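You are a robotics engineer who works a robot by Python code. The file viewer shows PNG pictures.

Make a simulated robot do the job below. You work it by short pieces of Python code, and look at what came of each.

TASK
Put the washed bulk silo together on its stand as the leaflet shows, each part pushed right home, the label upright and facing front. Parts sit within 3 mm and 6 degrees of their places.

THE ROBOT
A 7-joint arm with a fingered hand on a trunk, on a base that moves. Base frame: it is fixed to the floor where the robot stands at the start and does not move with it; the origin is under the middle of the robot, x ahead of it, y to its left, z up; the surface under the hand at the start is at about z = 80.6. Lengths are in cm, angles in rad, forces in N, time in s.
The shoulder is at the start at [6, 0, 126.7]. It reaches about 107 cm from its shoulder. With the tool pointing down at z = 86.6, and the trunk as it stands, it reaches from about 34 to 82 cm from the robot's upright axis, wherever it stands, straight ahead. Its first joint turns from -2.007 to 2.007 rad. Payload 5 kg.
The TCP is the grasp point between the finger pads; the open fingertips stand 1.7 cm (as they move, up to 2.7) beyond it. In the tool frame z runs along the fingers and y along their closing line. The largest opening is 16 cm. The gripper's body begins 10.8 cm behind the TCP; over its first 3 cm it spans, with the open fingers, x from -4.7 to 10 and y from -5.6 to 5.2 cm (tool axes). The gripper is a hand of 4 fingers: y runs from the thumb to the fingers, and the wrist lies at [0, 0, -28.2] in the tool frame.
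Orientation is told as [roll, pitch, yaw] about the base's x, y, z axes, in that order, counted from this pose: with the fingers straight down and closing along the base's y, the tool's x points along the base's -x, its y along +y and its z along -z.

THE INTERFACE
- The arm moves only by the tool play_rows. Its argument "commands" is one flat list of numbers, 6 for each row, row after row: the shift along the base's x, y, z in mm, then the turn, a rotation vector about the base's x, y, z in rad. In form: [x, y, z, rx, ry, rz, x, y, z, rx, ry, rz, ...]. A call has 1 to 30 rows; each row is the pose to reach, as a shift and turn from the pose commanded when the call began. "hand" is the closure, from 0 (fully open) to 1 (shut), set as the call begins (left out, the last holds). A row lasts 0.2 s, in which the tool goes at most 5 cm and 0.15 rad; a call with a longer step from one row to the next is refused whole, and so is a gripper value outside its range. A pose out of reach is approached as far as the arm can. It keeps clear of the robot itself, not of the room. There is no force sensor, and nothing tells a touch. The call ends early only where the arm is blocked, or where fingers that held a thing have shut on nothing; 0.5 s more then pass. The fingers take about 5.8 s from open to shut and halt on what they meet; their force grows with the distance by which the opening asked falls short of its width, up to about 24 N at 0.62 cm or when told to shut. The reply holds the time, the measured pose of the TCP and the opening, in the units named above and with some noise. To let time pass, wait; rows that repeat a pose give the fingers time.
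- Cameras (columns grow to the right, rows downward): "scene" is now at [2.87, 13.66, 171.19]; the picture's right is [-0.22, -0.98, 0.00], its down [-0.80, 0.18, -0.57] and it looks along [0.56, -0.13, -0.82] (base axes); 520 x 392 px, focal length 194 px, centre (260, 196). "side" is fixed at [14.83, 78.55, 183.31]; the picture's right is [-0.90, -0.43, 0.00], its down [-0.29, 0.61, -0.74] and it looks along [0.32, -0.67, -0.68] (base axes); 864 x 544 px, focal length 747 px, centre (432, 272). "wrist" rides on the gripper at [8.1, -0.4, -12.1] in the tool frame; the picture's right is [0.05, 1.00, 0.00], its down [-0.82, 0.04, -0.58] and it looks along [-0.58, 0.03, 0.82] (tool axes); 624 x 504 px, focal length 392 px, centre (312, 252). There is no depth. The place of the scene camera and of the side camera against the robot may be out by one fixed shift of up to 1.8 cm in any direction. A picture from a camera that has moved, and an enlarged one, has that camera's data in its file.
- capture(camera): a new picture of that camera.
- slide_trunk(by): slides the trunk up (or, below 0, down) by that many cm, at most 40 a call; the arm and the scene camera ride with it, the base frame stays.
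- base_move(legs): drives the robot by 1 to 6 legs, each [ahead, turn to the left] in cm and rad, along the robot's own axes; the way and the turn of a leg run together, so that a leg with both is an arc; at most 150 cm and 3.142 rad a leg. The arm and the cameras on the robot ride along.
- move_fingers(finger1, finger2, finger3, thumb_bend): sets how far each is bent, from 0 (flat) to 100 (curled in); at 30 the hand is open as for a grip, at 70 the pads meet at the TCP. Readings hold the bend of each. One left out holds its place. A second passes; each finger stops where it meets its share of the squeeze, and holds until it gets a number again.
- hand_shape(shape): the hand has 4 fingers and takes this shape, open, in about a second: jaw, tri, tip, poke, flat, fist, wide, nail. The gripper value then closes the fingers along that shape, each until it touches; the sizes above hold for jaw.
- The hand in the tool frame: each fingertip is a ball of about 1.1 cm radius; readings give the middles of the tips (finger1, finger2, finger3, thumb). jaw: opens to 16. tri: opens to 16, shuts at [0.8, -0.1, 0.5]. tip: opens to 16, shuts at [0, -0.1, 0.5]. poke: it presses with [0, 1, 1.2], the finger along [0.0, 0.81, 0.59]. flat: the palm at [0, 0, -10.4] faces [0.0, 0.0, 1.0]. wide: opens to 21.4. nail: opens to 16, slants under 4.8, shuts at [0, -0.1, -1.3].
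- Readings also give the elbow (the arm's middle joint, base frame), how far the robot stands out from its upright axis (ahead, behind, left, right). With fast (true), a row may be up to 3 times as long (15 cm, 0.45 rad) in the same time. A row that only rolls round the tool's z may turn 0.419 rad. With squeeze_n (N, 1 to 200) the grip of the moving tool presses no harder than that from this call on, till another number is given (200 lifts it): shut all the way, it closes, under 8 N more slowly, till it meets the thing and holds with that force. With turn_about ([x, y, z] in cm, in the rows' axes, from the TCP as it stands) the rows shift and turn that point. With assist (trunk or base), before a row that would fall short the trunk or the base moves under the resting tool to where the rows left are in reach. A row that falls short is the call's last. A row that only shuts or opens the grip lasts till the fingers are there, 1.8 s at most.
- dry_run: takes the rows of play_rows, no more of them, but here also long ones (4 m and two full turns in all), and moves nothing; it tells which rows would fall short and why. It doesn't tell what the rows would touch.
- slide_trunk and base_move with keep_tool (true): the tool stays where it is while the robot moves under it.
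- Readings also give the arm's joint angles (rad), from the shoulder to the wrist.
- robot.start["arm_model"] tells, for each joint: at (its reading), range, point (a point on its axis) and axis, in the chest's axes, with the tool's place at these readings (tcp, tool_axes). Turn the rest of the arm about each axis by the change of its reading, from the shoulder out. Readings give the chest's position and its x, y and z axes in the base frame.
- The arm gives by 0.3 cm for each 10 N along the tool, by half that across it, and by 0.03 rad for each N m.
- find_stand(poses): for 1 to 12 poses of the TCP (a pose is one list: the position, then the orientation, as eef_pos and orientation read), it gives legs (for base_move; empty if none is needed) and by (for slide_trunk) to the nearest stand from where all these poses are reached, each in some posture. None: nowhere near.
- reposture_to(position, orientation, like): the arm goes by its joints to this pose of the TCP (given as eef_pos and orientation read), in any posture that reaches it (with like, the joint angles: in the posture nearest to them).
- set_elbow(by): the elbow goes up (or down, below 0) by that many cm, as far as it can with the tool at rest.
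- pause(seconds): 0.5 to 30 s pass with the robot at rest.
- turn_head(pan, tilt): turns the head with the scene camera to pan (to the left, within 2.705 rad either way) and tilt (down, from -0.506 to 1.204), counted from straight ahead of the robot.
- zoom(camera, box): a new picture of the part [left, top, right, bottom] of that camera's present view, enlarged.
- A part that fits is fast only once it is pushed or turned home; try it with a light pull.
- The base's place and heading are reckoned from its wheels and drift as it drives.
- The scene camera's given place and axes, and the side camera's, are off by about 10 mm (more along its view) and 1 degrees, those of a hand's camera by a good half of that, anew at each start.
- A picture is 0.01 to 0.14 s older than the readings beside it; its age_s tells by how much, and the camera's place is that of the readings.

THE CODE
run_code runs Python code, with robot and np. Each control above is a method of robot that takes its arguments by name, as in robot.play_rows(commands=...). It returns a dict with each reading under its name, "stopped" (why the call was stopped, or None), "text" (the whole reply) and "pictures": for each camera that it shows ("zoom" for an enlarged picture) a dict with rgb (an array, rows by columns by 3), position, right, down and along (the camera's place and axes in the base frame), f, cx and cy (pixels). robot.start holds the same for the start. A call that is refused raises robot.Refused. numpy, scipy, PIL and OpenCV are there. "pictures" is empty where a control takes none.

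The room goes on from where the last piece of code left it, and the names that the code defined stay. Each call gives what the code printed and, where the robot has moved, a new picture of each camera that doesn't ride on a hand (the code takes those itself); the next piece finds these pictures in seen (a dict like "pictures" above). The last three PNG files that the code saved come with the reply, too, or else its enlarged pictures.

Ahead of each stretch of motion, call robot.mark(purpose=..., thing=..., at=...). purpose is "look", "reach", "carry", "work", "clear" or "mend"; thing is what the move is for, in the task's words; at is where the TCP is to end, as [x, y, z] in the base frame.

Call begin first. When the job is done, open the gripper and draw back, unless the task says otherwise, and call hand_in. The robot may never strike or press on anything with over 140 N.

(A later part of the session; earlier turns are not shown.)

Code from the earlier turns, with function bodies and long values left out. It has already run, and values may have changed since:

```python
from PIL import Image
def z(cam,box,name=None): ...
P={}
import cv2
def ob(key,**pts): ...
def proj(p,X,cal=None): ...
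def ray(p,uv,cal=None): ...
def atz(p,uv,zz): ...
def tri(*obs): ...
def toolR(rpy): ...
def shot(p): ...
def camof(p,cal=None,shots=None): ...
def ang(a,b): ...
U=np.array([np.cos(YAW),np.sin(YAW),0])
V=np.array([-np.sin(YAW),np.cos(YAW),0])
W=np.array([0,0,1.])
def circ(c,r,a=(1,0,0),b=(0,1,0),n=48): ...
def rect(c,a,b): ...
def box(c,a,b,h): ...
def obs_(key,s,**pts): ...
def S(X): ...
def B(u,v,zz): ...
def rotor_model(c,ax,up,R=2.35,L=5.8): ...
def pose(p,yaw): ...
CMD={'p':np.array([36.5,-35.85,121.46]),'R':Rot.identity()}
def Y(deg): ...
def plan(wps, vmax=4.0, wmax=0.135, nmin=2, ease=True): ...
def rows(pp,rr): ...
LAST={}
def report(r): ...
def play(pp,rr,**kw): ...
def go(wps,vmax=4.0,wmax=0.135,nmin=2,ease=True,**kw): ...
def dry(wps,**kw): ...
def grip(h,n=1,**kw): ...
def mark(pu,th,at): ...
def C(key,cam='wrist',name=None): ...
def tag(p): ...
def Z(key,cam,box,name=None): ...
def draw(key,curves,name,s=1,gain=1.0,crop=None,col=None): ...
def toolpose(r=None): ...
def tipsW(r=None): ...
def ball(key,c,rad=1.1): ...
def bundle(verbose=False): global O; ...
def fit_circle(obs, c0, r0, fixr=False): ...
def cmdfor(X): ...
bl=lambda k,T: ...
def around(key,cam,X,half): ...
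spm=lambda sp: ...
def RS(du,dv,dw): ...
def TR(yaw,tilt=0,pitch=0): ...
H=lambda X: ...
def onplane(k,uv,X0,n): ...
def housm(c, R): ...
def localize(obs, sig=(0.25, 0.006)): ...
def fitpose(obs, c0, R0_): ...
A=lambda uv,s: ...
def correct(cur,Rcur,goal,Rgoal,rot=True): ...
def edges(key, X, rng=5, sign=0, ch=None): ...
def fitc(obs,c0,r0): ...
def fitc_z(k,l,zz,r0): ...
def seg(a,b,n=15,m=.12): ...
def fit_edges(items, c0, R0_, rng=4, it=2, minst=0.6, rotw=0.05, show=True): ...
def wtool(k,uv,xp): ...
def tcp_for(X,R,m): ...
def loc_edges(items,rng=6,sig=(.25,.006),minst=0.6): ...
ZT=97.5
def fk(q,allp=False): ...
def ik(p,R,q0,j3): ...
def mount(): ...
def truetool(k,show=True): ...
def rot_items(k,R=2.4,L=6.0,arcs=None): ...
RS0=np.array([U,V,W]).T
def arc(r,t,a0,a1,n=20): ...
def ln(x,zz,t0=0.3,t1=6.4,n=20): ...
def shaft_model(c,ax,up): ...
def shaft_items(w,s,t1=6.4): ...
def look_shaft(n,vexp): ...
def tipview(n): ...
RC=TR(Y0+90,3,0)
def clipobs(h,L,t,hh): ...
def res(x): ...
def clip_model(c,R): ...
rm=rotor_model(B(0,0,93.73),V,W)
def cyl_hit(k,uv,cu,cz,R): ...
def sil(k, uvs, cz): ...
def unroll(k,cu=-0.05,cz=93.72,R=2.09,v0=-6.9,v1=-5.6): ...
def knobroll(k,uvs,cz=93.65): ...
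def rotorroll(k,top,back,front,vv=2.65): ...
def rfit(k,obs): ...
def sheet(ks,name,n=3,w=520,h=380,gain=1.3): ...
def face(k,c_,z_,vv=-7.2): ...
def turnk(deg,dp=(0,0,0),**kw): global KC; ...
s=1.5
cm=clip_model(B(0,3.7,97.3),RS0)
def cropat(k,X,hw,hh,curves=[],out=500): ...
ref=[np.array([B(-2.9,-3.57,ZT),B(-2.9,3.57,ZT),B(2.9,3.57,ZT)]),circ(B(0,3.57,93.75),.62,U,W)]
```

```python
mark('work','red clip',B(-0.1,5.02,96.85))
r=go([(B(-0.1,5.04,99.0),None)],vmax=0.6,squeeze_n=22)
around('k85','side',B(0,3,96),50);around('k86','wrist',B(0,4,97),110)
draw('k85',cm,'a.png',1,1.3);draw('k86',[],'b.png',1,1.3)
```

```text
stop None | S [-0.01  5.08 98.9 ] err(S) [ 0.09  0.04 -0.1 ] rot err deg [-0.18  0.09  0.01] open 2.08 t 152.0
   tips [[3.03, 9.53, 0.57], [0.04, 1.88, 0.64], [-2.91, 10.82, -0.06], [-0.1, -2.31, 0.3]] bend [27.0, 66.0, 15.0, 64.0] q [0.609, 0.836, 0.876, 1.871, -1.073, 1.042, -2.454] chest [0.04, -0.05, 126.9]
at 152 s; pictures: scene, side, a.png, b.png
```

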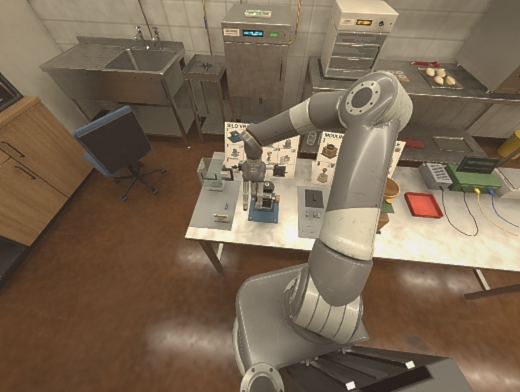

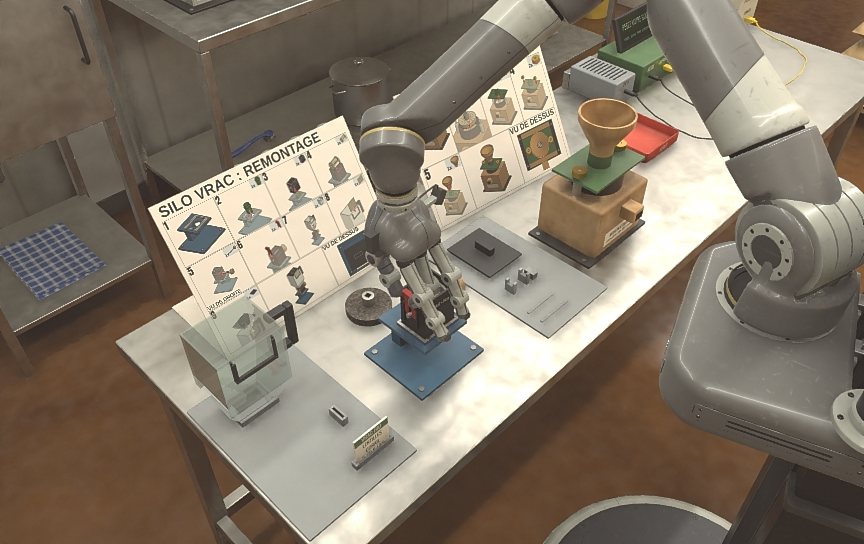

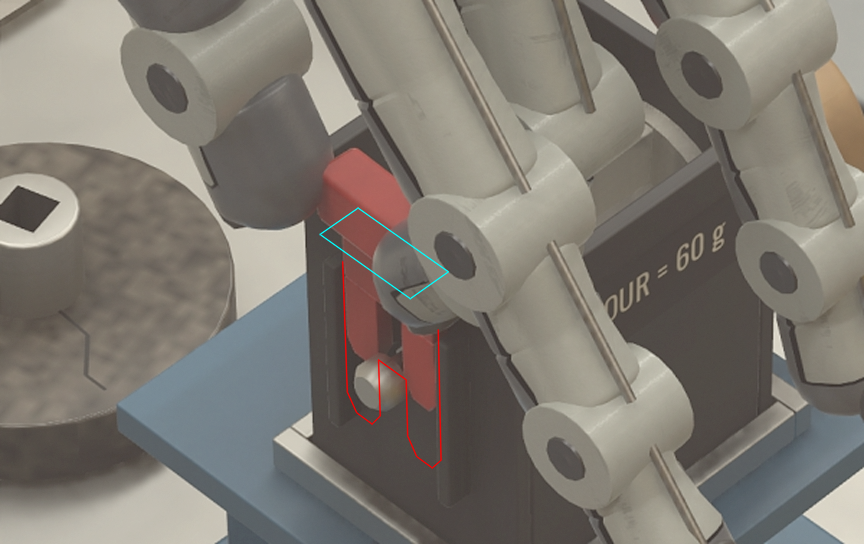

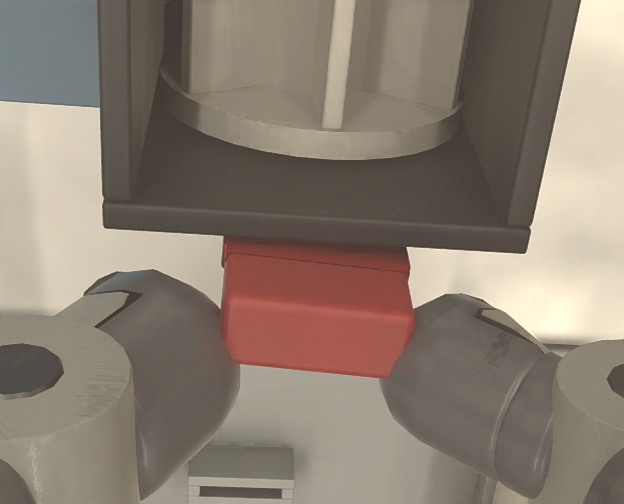

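```python
mark('work','red clip',B(-0.1,5.04,96.7))
r=go([(B(-0.1,5.04,97.4),None),(B(-0.1,5.04,96.68),None)],vmax=0.5)
around('k87','side',B(0,3,96),50);around('k88','wrist',B(0,4,97),110)
draw('k87',cm,'a.png',1,1.3);draw('k88',[],'b.png',1,1.3)
print(S(tipsW()[1]),S(tipsW()[3]))
```

```text
stop None | S [ 0.01  5.25 97.05] err(S) [0.11 0.21 0.37] rot err deg [ 0.   -0.02  0.12] open 2.14 t 153.7
   tips [[3.03, 9.53, 0.57], [0.04, 1.88, 0.64], [-2.91, 10.82, -0.06], [-0.04, -2.2, 0.38]] bend [27.0, 66.0, 15.0, 64.0] q [0.586, 0.867, 0.848, 1.869, -1.094, 1.007, -2.424] chest [-0.03, -0.04, 126.91]
[-1.9   5.14 96.51] [ 2.18  5.37 96.56]
at 154 s; pictures: scene, side, a.png, b.png
```

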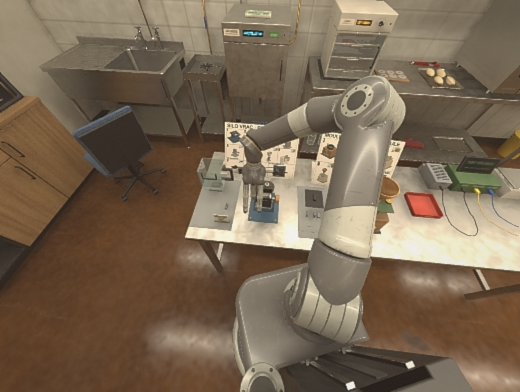

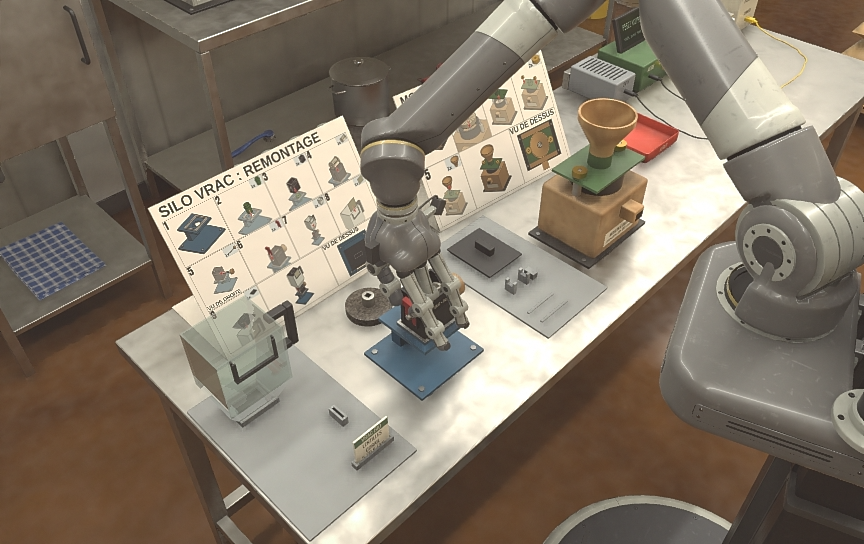

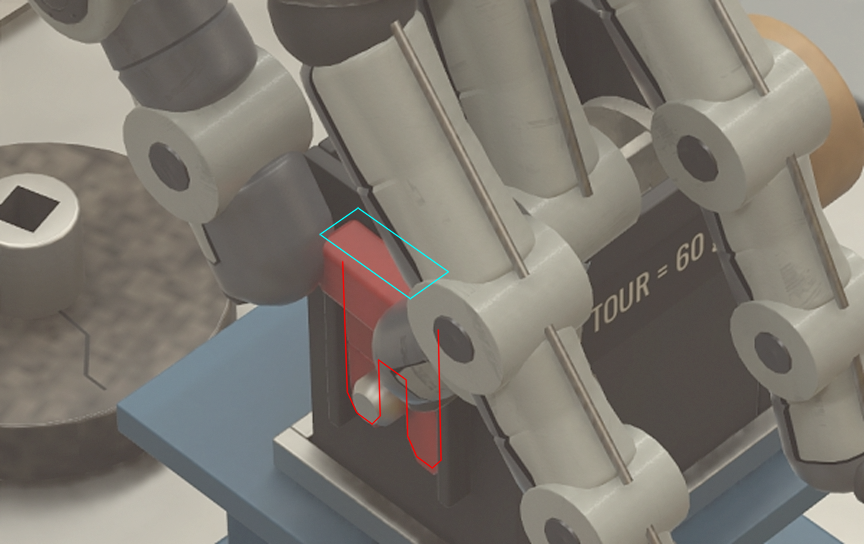

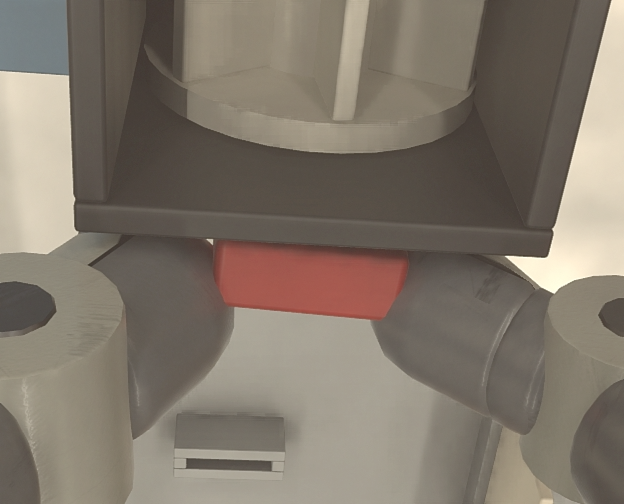

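```python
mark('work','red clip',B(-0.1,5.04,97.5))
r=go([(B(-0.1,5.04,97.5),None)],vmax=0.4)
around('k89','side',B(0,3,96),50);around('k90','wrist',B(0,4,97),110)
Image.fromarray(np.hstack([draw(k,cm,None,2,1.3,crop=(260,170,520,520)) for k in('k87','k89','k83')])).save('a.png')
```

```text
stop None | S [-0.17  5.02 97.55] err(S) [-0.07 -0.02  0.05] rot err deg [-0.06  0.15  0.01] open 2.04 t 155.2
   tips [[3.0, 9.26, 0.47], [0.02, 2.0, 0.61], [-2.97, 10.56, -0.06], [-0.01, -2.25, 0.45]] bend [28.0, 65.0, 18.0, 64.0] q [0.604, 0.866, 0.867, 1.874, -1.103, 1.023, -2.424] chest [0.05, -0.04, 126.88]
at 155 s; pictures: scene, side, a.png
```

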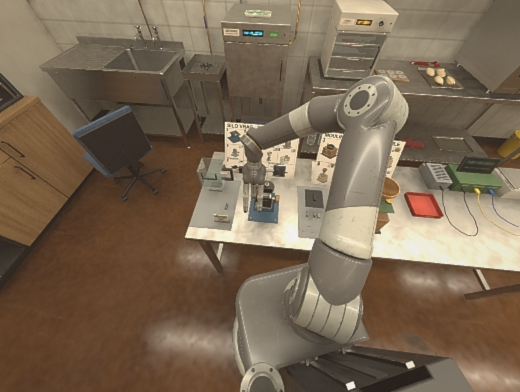

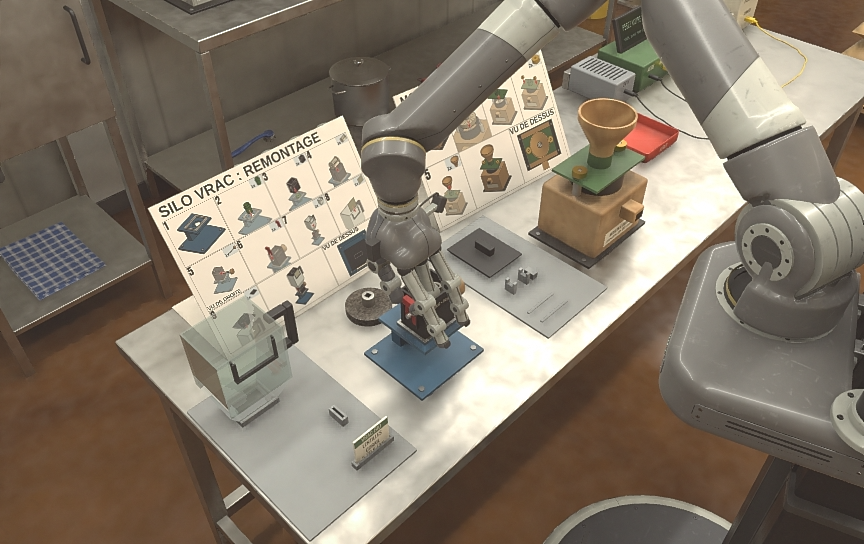

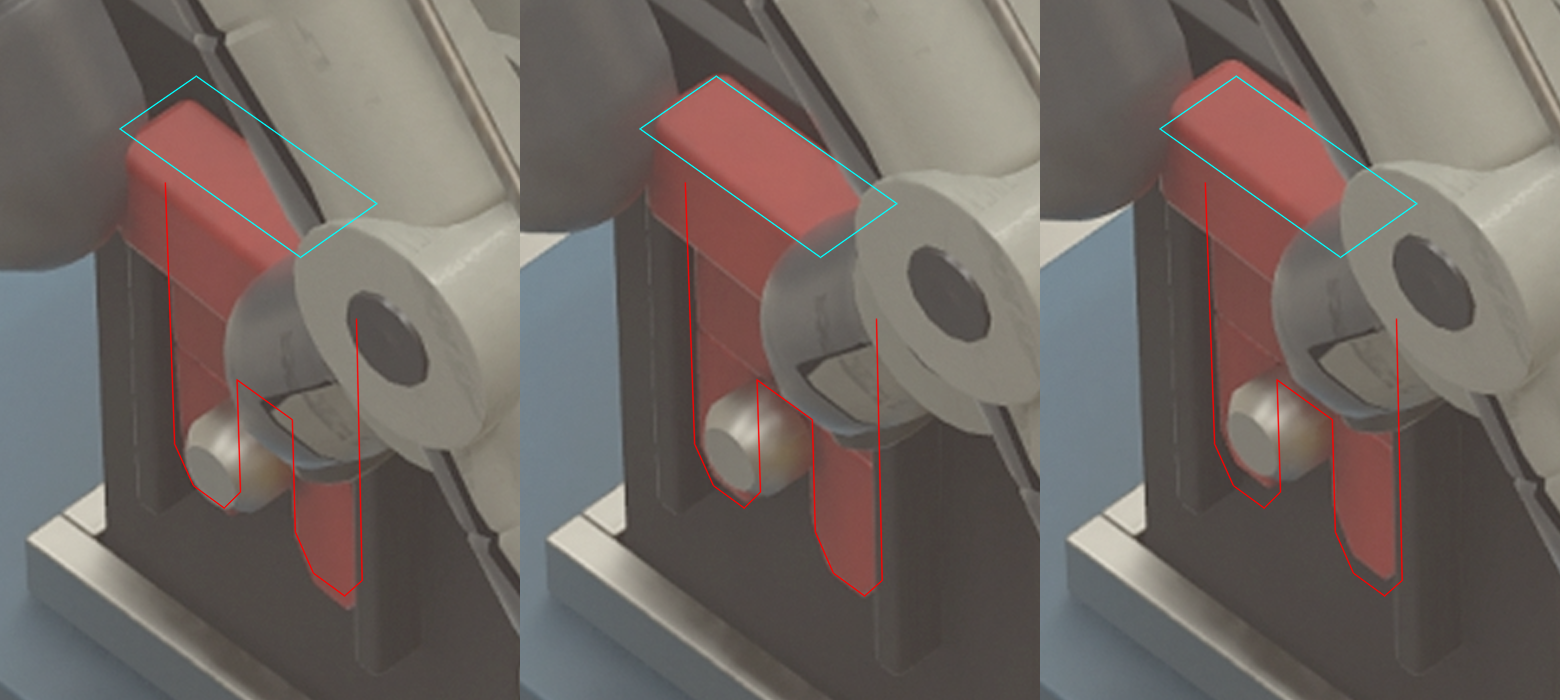

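```python
mark('clear','red clip',CMD['p'])
r=grip(0.77,2)
C('k91');around('k92','side',B(0,3,96),50);around('k93','wrist',B(0,3.5,97),125)
draw('k92',cm,'a.png',1.5,1.3);draw('k93',[],'b.png',1.5,1.3)
```

```text
stop None | S [-0.17  5.03 97.54] err(S) [-0.07 -0.01  0.04] rot err deg [-0.06  0.15  0.01] open 3.65 t 156.9
   tips [[3.01, 12.18, -1.2], [0.01, 2.95, 0.63], [-3.03, 12.01, -0.98], [-0.02, -3.06, 0.44]] bend [3.0, 61.0, 5.0, 61.0] q [0.604, 0.866, 0.867, 1.874, -1.103, 1.023, -2.424] chest [0.04, -0.05, 126.88]
at 157 s; pictures: scene, side, a.png, b.png
```

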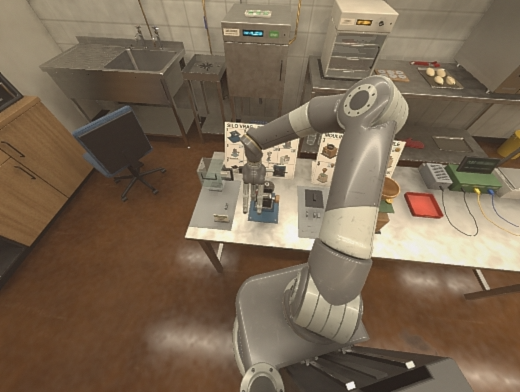

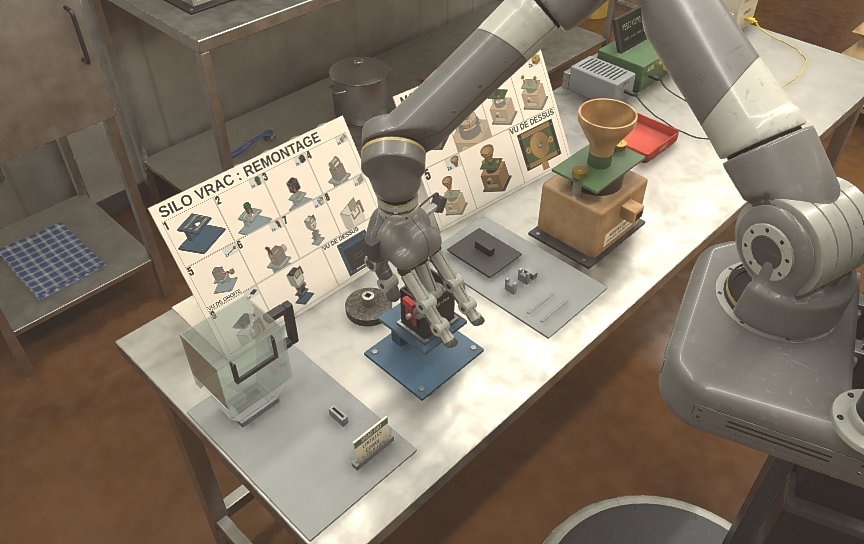

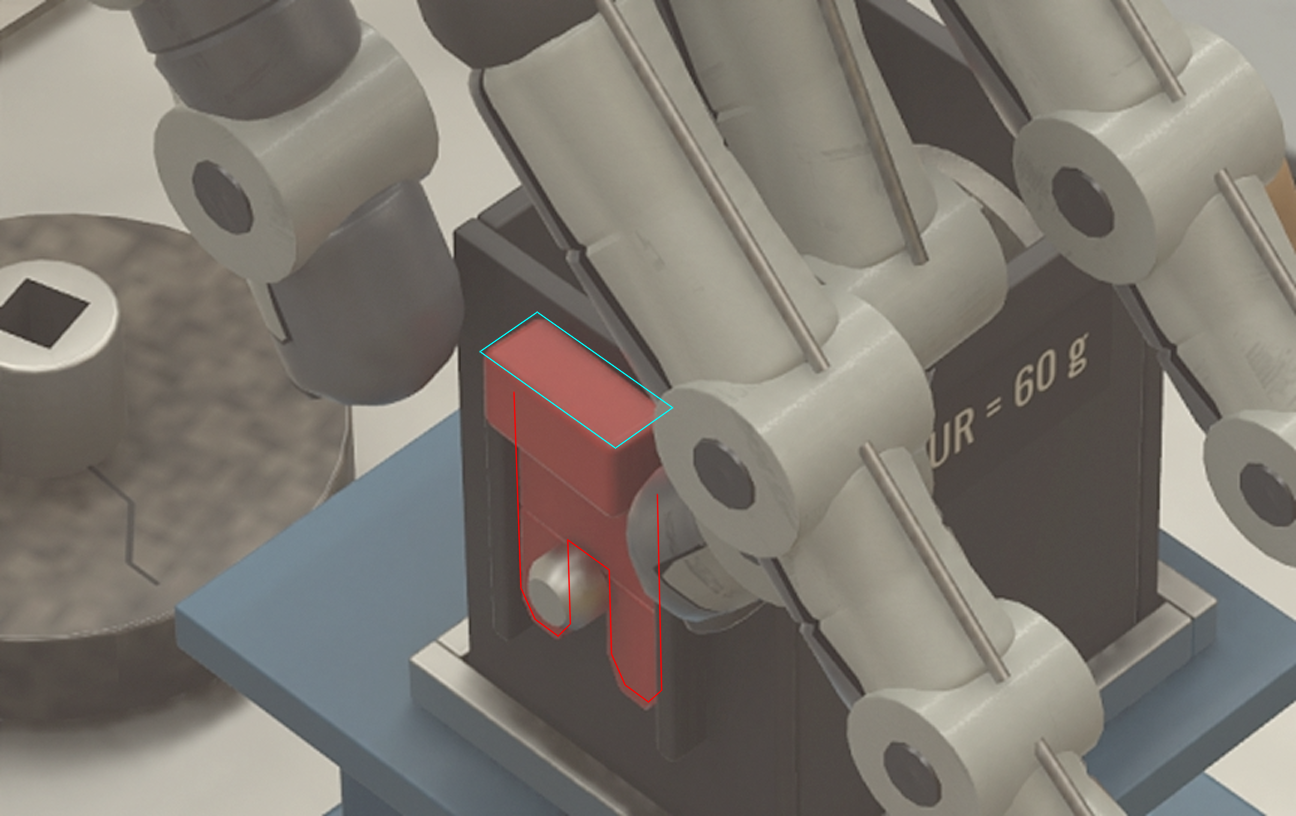

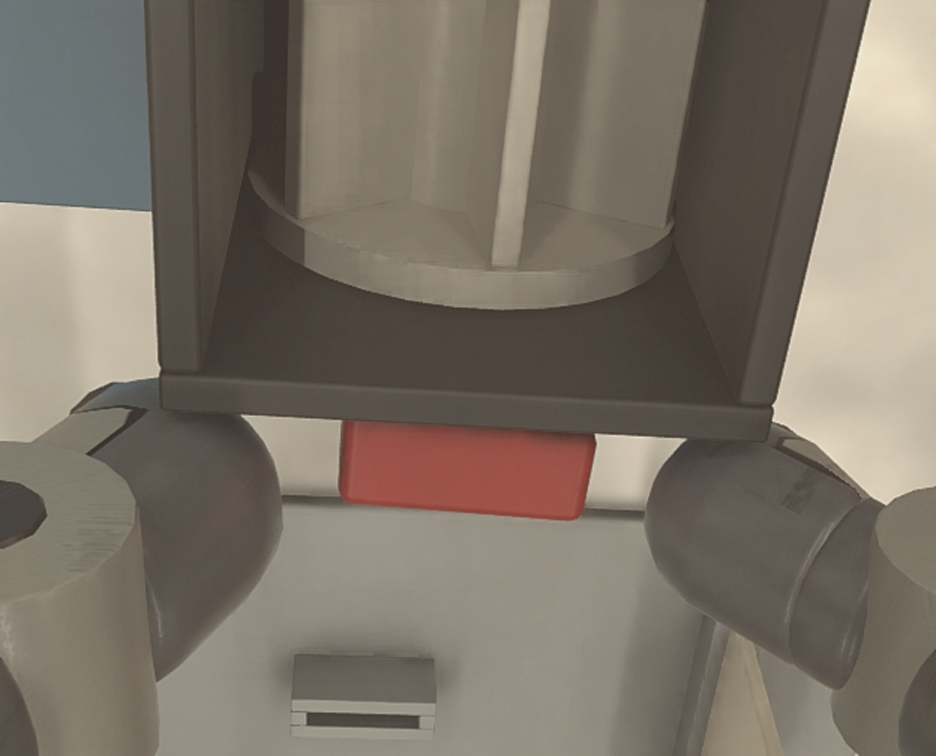

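```python
localize([('k93',B(2.9,3.57,ZT),A((161,410),s)),('k93',B(-2.9,3.57,ZT),A((767,443),s)),('k93',B(2.9,3.18,ZT),A((158,369),s)),('k93',B(-2.9,3.18,ZT),A((775,405),s))])
rotorroll('k93',(504,265),(301,218),(666,226))
c,R,a=fitpose([('k93',(1.22,1,0),A((342,503),s)),('k93',(-1.22,1,0),A((582,521),s)),('k93',(-1.22,0,0),A((596,437),s)),
 ('k92',(1.22,0,0),A((538,318),s)),('k92',(1.22,1,0),A((482,357),s)),('k92',(-1.22,1,0),A((616,456),s)),('k92',(-1.22,1,-1.21),A((616,520),s)),('k92',(-1.05,.37,-5.18),A((646,710),s)),('k92',(-.62,.37,-5.18),A((624,692),s)),('k92',(.62,.37,-5.18),A((557,639),s))],B(0,3.9,97.5),RS0)
print('leg tip flat face',S(c+R@[0,0,-5.18]),'slot top',S(c+R@[0,0.18,-3.23]))
print('shaft tip',S(atz('k92',A((546,603),s),93.72)))
t=np.radians(-4);draw('k93',rotor_model(B(-0.02,0.05,93.73),V,W*np.cos(t)+U*np.sin(t)),'b.png',1.5,1.3)
draw('k91',rotor_model(B(-0.02,0.05,93.73),V,W*np.cos(t)+U*np.sin(t)),'a.png',3,1.3,crop=(180,0,450,300))
```

```text
loc [-0.   -0.08 -0.23] [ 0.21  0.01 -0.14] max px 1.196322961684018
[[-0.34  2.65 95.81]
 [ 1.73  2.65 94.94]
 [-2.23  2.65 94.45]]
roll by side vanes -7.092769445717447 by top -4.864216779631622
pose S [-0.06  3.73 97.24] rot(u,v,w) deg [ 0.22 -0.22 -1.11] res [-0.4  1.7 -0.5 -0.3  0.3 -1.1  1.4 -0.4 -0.1 -0.7 -1.  -0.7 -0.1  2.1  0.3 -0.9 -0.3 -0.5  0.6  1.4]
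leg tip flat face [-0.03  3.75 92.06] slot top [-0.04  3.92 94.01]
shaft tip [ 0.02  4.82 93.72]
at 157 s; pictures: b.png, a.png
```

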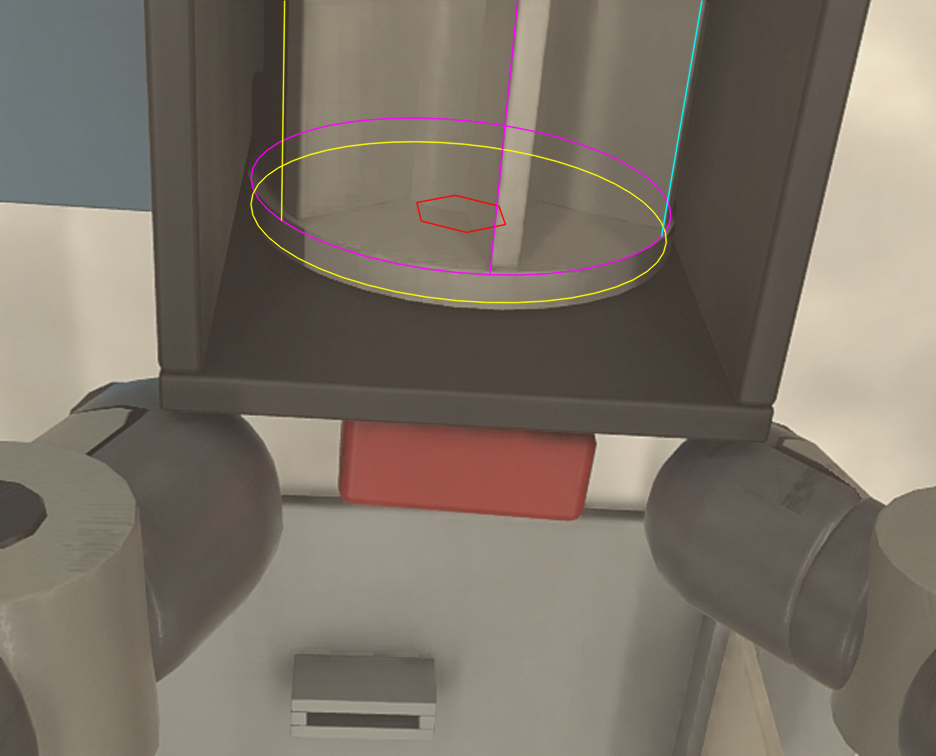

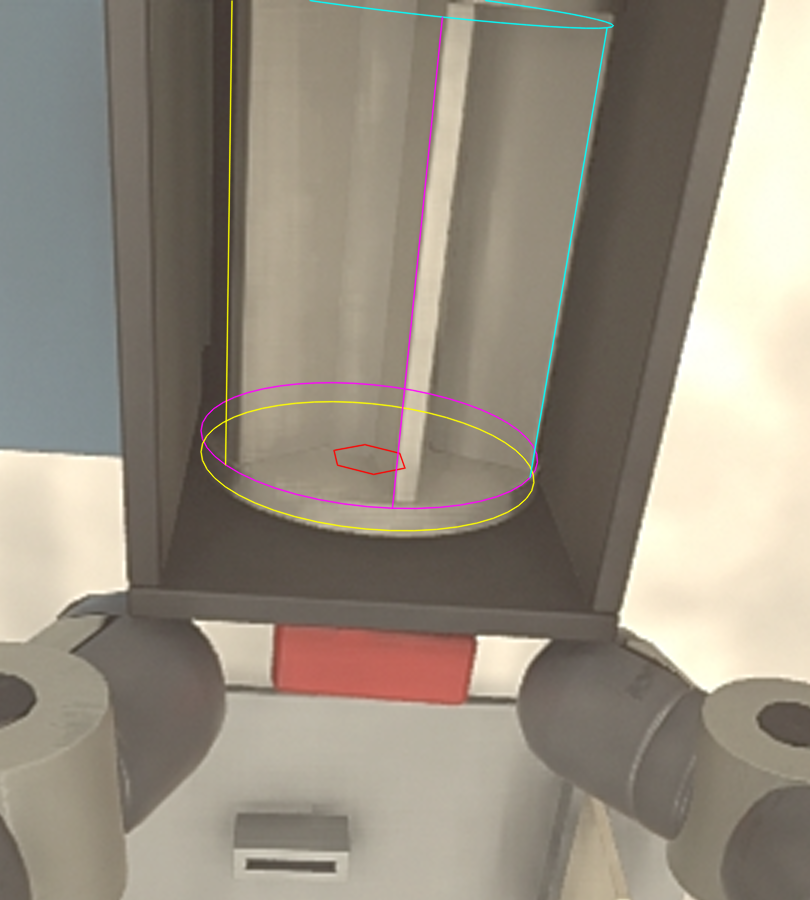

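```python
mark('reach','rotor',B(-4.2,0.6,98.6))
r=go([(B(-0.1,5.15,99.6),None),(B(-1.0,4.3,100.4),None),(B(-3.8,1.2,100.2),RC),(B(-4.2,0.6,98.6),None)],vmax=1.5)
C('k94');around('k95','side',B(0,3,96),50);around('k96','wrist',B(0,0,97),130);around('k97','wrist',B(0,-5.2,94.5),75)
print(S(tipsW()[1]),S(tipsW()[3]))
draw('k95',rm+cm,'a.png',1,1.3);draw('k96',[],'b.png',1.5,1.3);draw('k97',[],'c.png',1.5,1.0)
```

```text
stop None | S [-4.05  0.58 98.47] err(S) [ 0.15 -0.02 -0.13] rot err deg [ 0.   -0.14  0.29] open 3.67 t 159.0
   tips [[3.01, 12.18, -1.2], [0.01, 2.95, 0.63], [-2.98, 12.52, -1.5], [-0.02, -3.06, 0.44]] bend [3.0, 61.0, 1.0, 61.0] q [0.73, 0.756, 0.897, 2.056, -1.066, 0.929, -2.377] chest [0.04, -0.06, 126.88]
[-7.03  0.56 97.99] [-1.02  0.62 97.88]
at 159 s; pictures: scene, side, a.png, b.png, c.png
```

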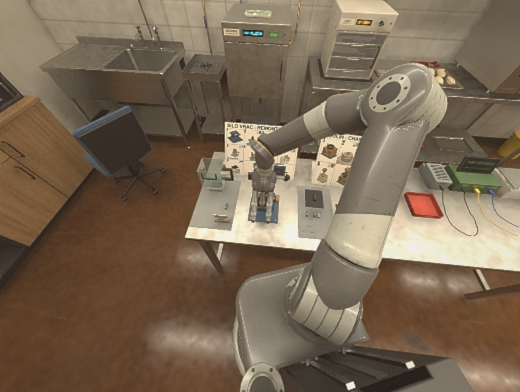

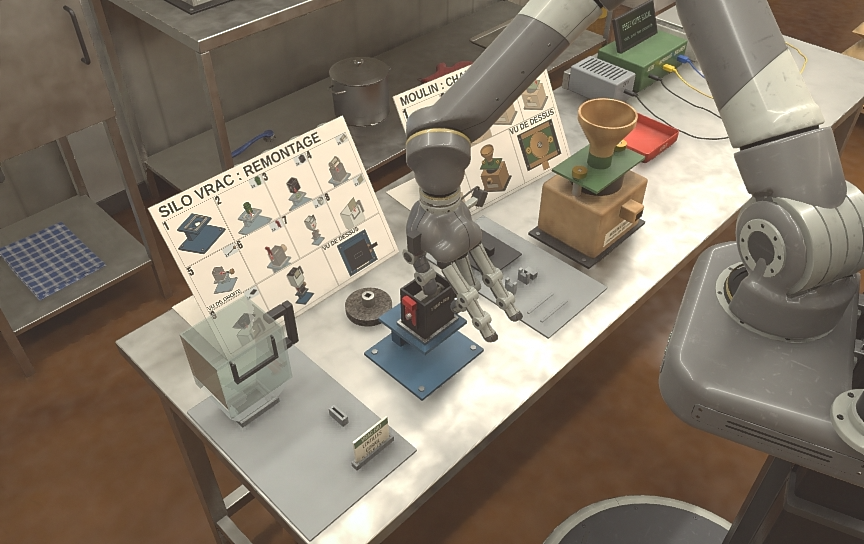

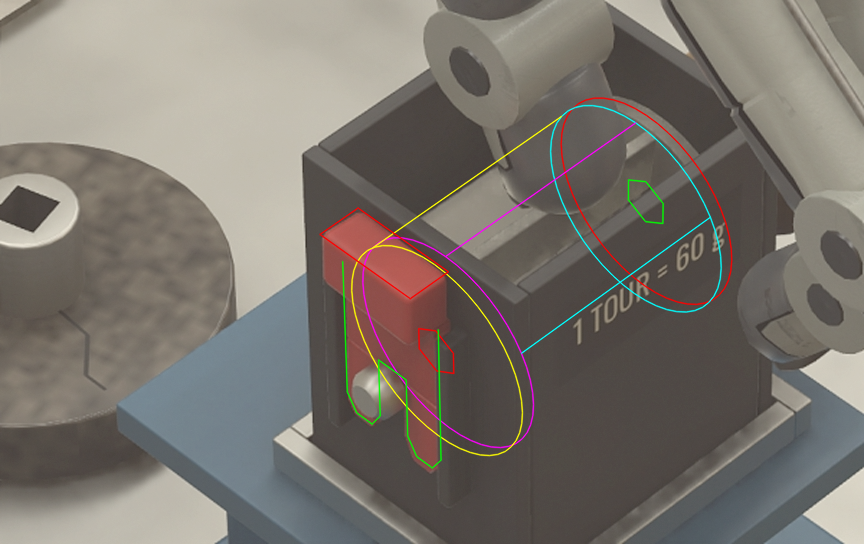

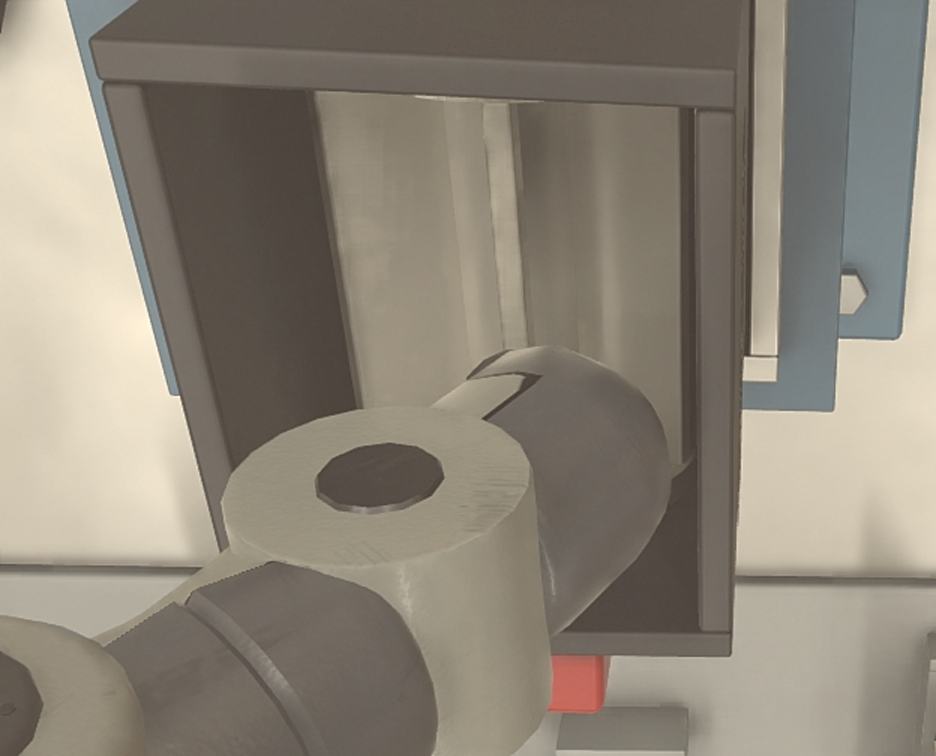

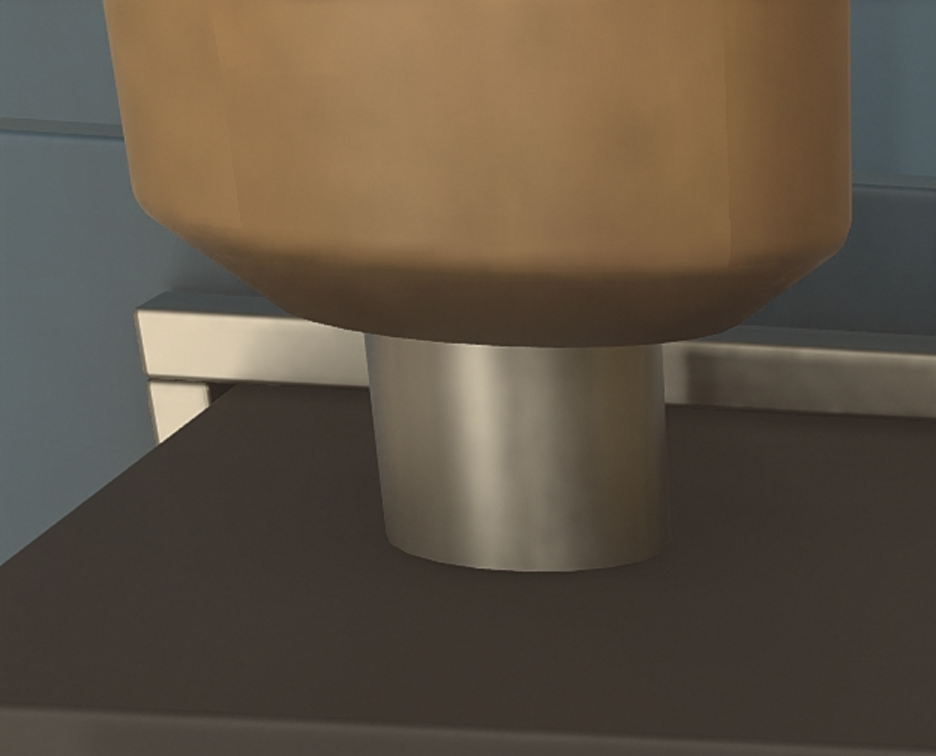

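```python
localize([('k96',B(2.9,-3.57,ZT),A((88,39),s)),('k96',B(-2.9,-3.57,ZT),A((735,69),s)),('k96',B(-2.9,3.57,ZT),A((730,657),s)),('k96',B(-2.9,-3.18,ZT),A((735,109),s)),('k96',B(2.9,-3.18,ZT),A((99,81),s))])
p_,R_=truetool('k94');print('thumb true',S(p_+R_@LAST['fingertips'][3]))
cu,Rk=sil('k97',[A((118,100),s),A((850,100),s)],93.72);print(cu,Rk)
aa=[cyl_hit('k97',A(uv,s),cu,93.72,Rk)[1] for uv in [(230,150),(727,150)]];print(aa,np.mean(aa))
for k,uv in [('k96',A((497,105),s)),('k96',A((513,340),s)),('k95',(646,136)),('k95',(480,255))]: print(k,S(atz(k,uv,96.03)))
print(cyl_hit('k97',A((535,572),s),cu,93.72,0.888))
for th,nm in((-6,'a.png'),(-8,'b.png')):
    t=np.radians(th);draw('k96',rotor_model(B(-0.05,0.1,93.73),V,W*np.cos(t)+U*np.sin(t),R=2.27),nm,1.5,1.3)
```

```text
loc [ 0.08  0.25 -0.22] [ 0.57  0.03 -0.07] max px 0.8154593422742806
true tool [-4.08  0.43 98.68] minus cmd [ 0.12 -0.17  0.08] rot [-0.51 -0.2   0.28]
thumb true [-1.05  0.46 98.09]
-0.09604853119170395 2.0963866232533555
[np.float64(31.61936042663732), np.float64(-45.896651158620955)] -7.138645365991817
k96 [-0.4  -2.63 96.03]
k96 [-0.34  0.1  96.03]
k95 [-0.36 -2.51 96.03]
k95 [-0.4   2.07 96.03]
(array([-0.25, -3.66, 94.59]), np.float64(-10.166060396079926))
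at 159 s; pictures: a.png, b.png
```

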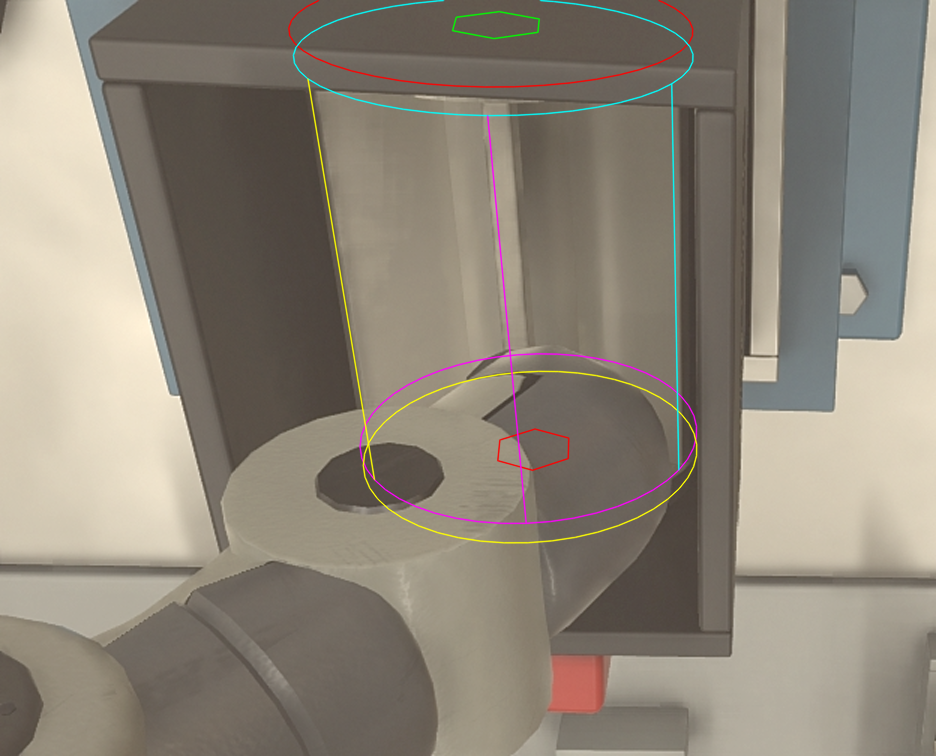

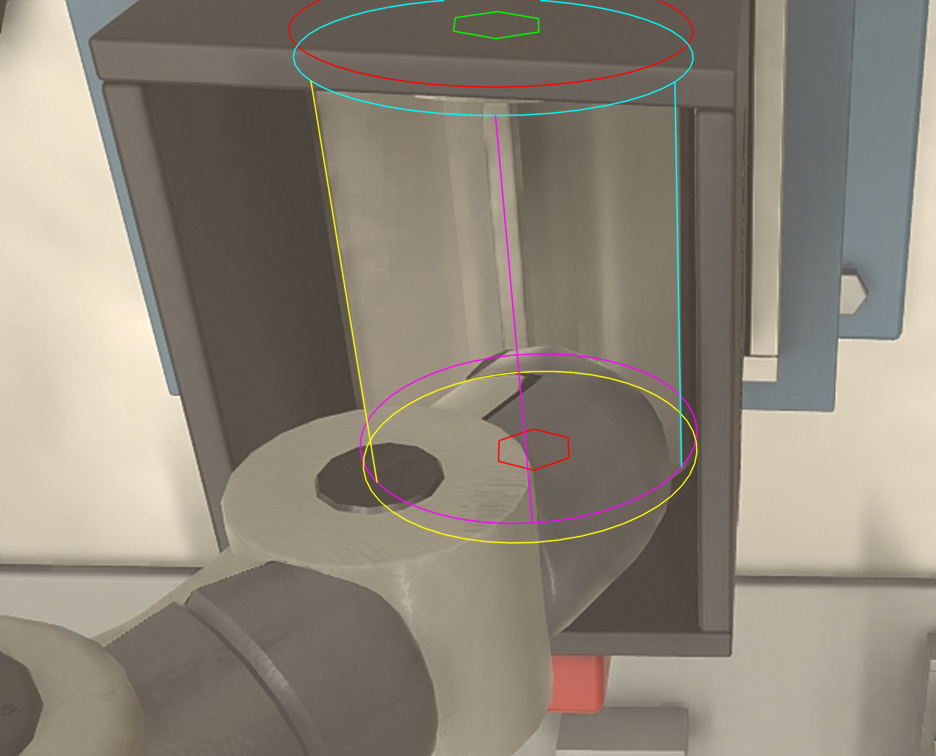

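```python
mark('mend','rotor',B(-3.85,0.6,97.72))
r=go([(B(-4.33,0.6,97.66),None),(B(-3.85,0.6,97.72),None)],vmax=0.3)
def rlook(n):
    C(n);around(n+'s','side',B(0,3,96),50);around(n+'a','wrist',B(0,0,97),130);around(n+'b','wrist',B(0,-5.2,94.5),75)
    print(S(tipsW()[1]),S(tipsW()[3]))
    draw(n+'s',rm+cm,'a.png',1,1.3);draw(n+'a',[],'b.png',1.5,1.3);draw(n+'b',[],'c.png',1.5,1.0)
rlook('m1')
```

```text
stop None | S [-3.79  0.67 97.87] err(S) [0.06 0.07 0.15] rot err deg [ 0.   -0.14  0.29] open 3.67 t 160.9
   tips [[3.01, 12.18, -1.2], [0.01, 2.95, 0.63], [-2.98, 12.52, -1.5], [-0.02, -3.06, 0.44]] bend [3.0, 61.0, 1.0, 61.0] q [0.717, 0.773, 0.88, 2.047, -1.077, 0.918, -2.37] chest [0.03, -0.05, 126.88]
[-6.77  0.65 97.39] [-0.76  0.71 97.28]
at 161 s; pictures: scene, side, a.png, b.png, c.png
```

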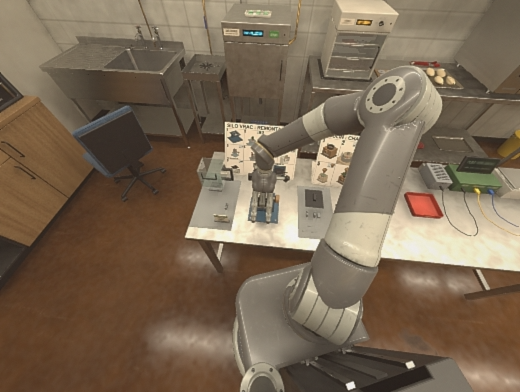

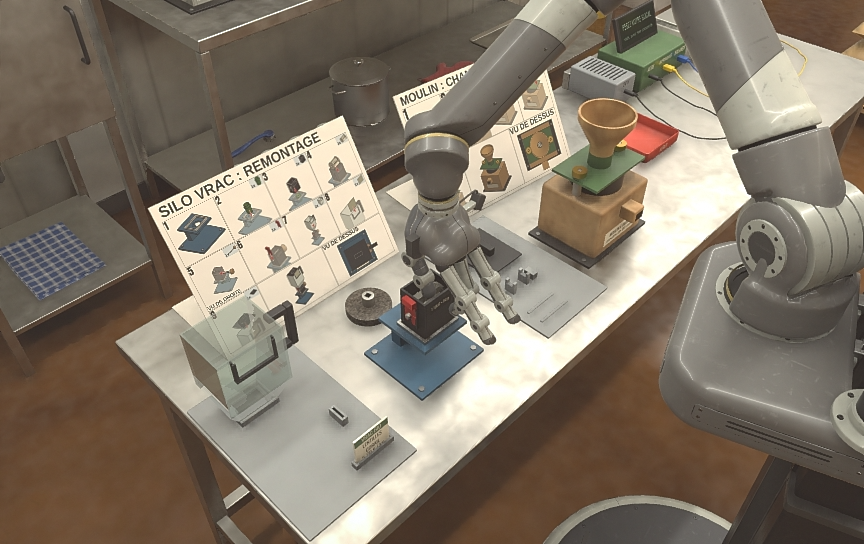

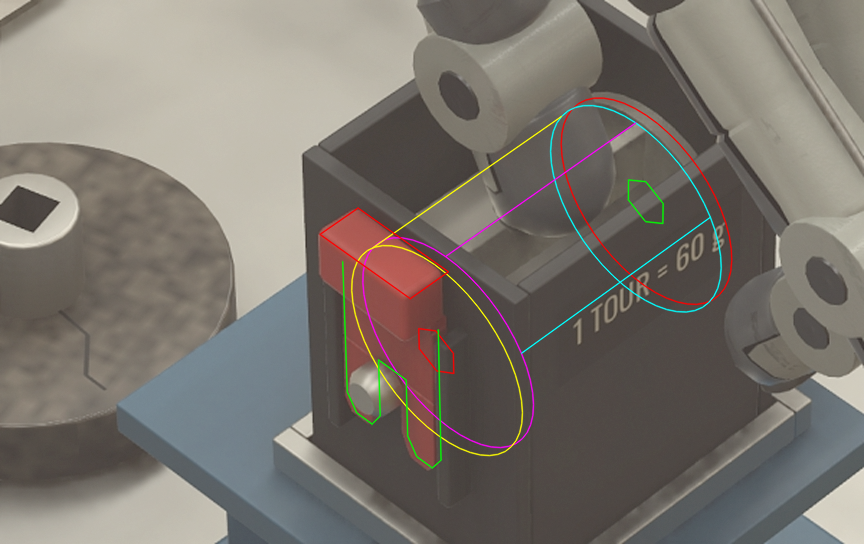

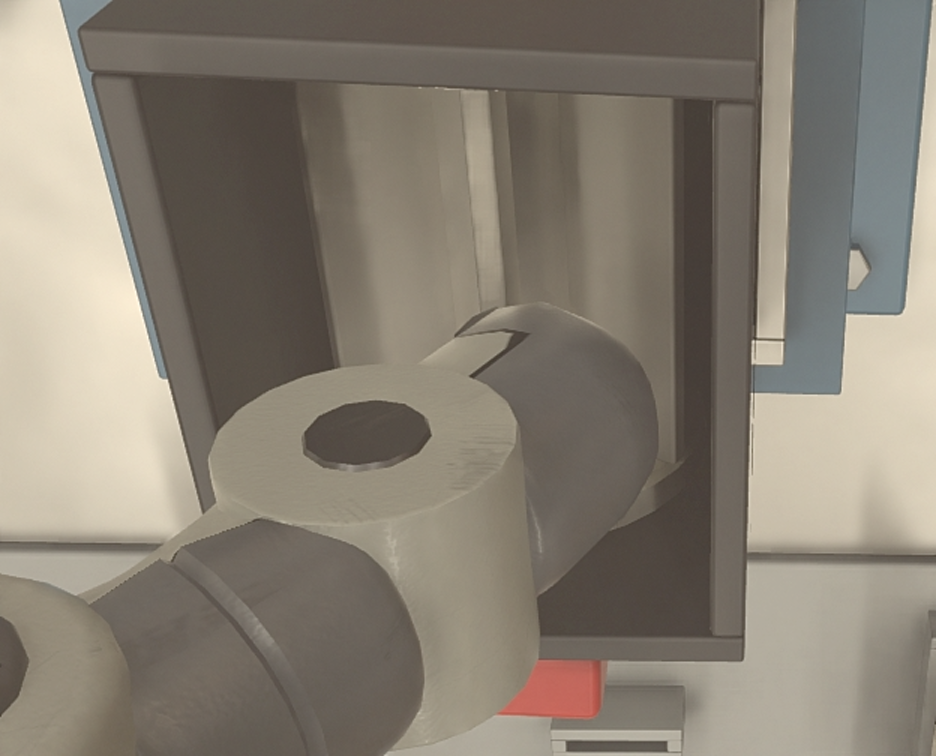

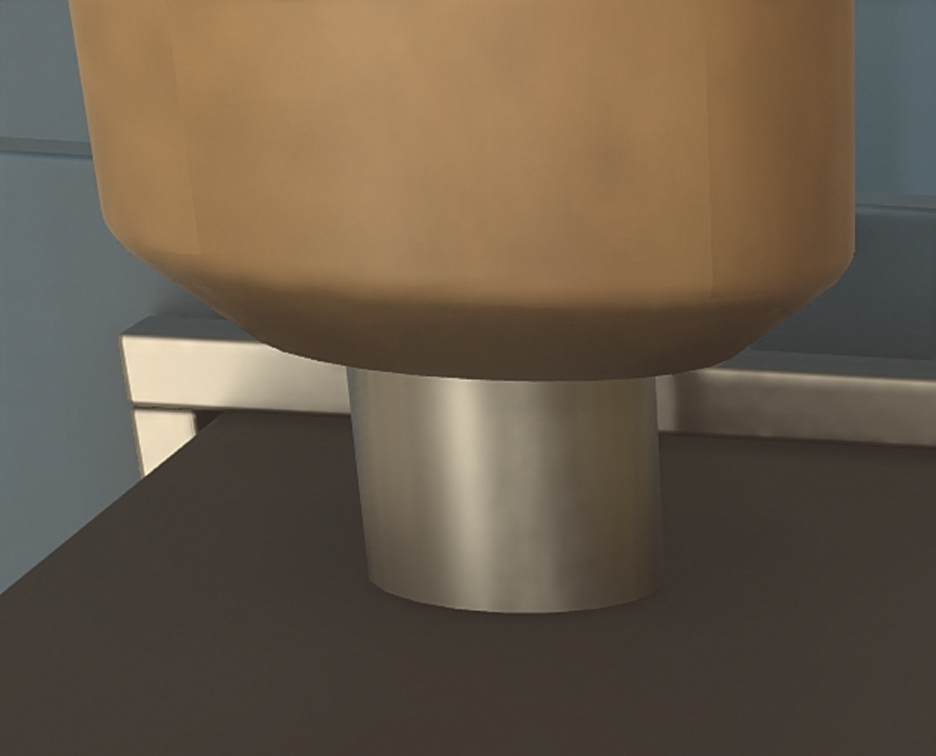

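```python
localize([('m1a',B(2.9,-3.57,ZT),A((78,29),s)),('m1a',B(-2.9,-3.57,ZT),A((757,61),s)),('m1a',B(-2.9,3.57,ZT),A((743,661),s)),('m1a',B(-2.9,-3.18,ZT),A((756,101),s)),('m1a',B(2.9,-3.18,ZT),A((88,72),s))])
p_,R_=truetool('m1');print('thumb true',S(p_+R_@LAST['fingertips'][3]))
cu,Rk=sil('m1b',[A((85,100),s),A((855,100),s)],93.72);print(cu,Rk)
aa=[cyl_hit('m1b',A(uv,s),cu,93.72,Rk)[1] for uv in [(186,150),(708,150)]];print(aa,np.mean(aa))
for k,uv in [('m1a',A((474,93),s)),('m1a',A((493,300),s)),('m1s',(637,128)),('m1s',(470,248))]: print(k,S(atz(k,uv,96.03)))
for th,nm in((-2,'a.png'),(-4,'b.png')):
    t=np.radians(th);draw('m1a',rotor_model(B(0.05,0.1,93.73),V,W*np.cos(t)+U*np.sin(t),R=2.27),nm,1.5,1.3)
```

```text
loc [-0.02  0.15 -0.03] [ 0.35  0.01 -0.18] max px 1.089271647999439
true tool [-3.74  0.4  97.84] minus cmd [ 0.11 -0.2   0.12] rot [-0.38 -0.31  0.31]
thumb true [-0.71  0.43 97.26]
0.0015915217913734256 2.098621345754414
[np.float64(34.883271140018834), np.float64(-42.334860897550435)] -3.7257948787658
m1a [-0.1  -2.62 96.03]
m1a [-0.1  -0.32 96.03]
m1s [-0.08 -2.55 96.03]
m1s [-0.13  2.07 96.03]
at 161 s; pictures: a.png, b.png
```

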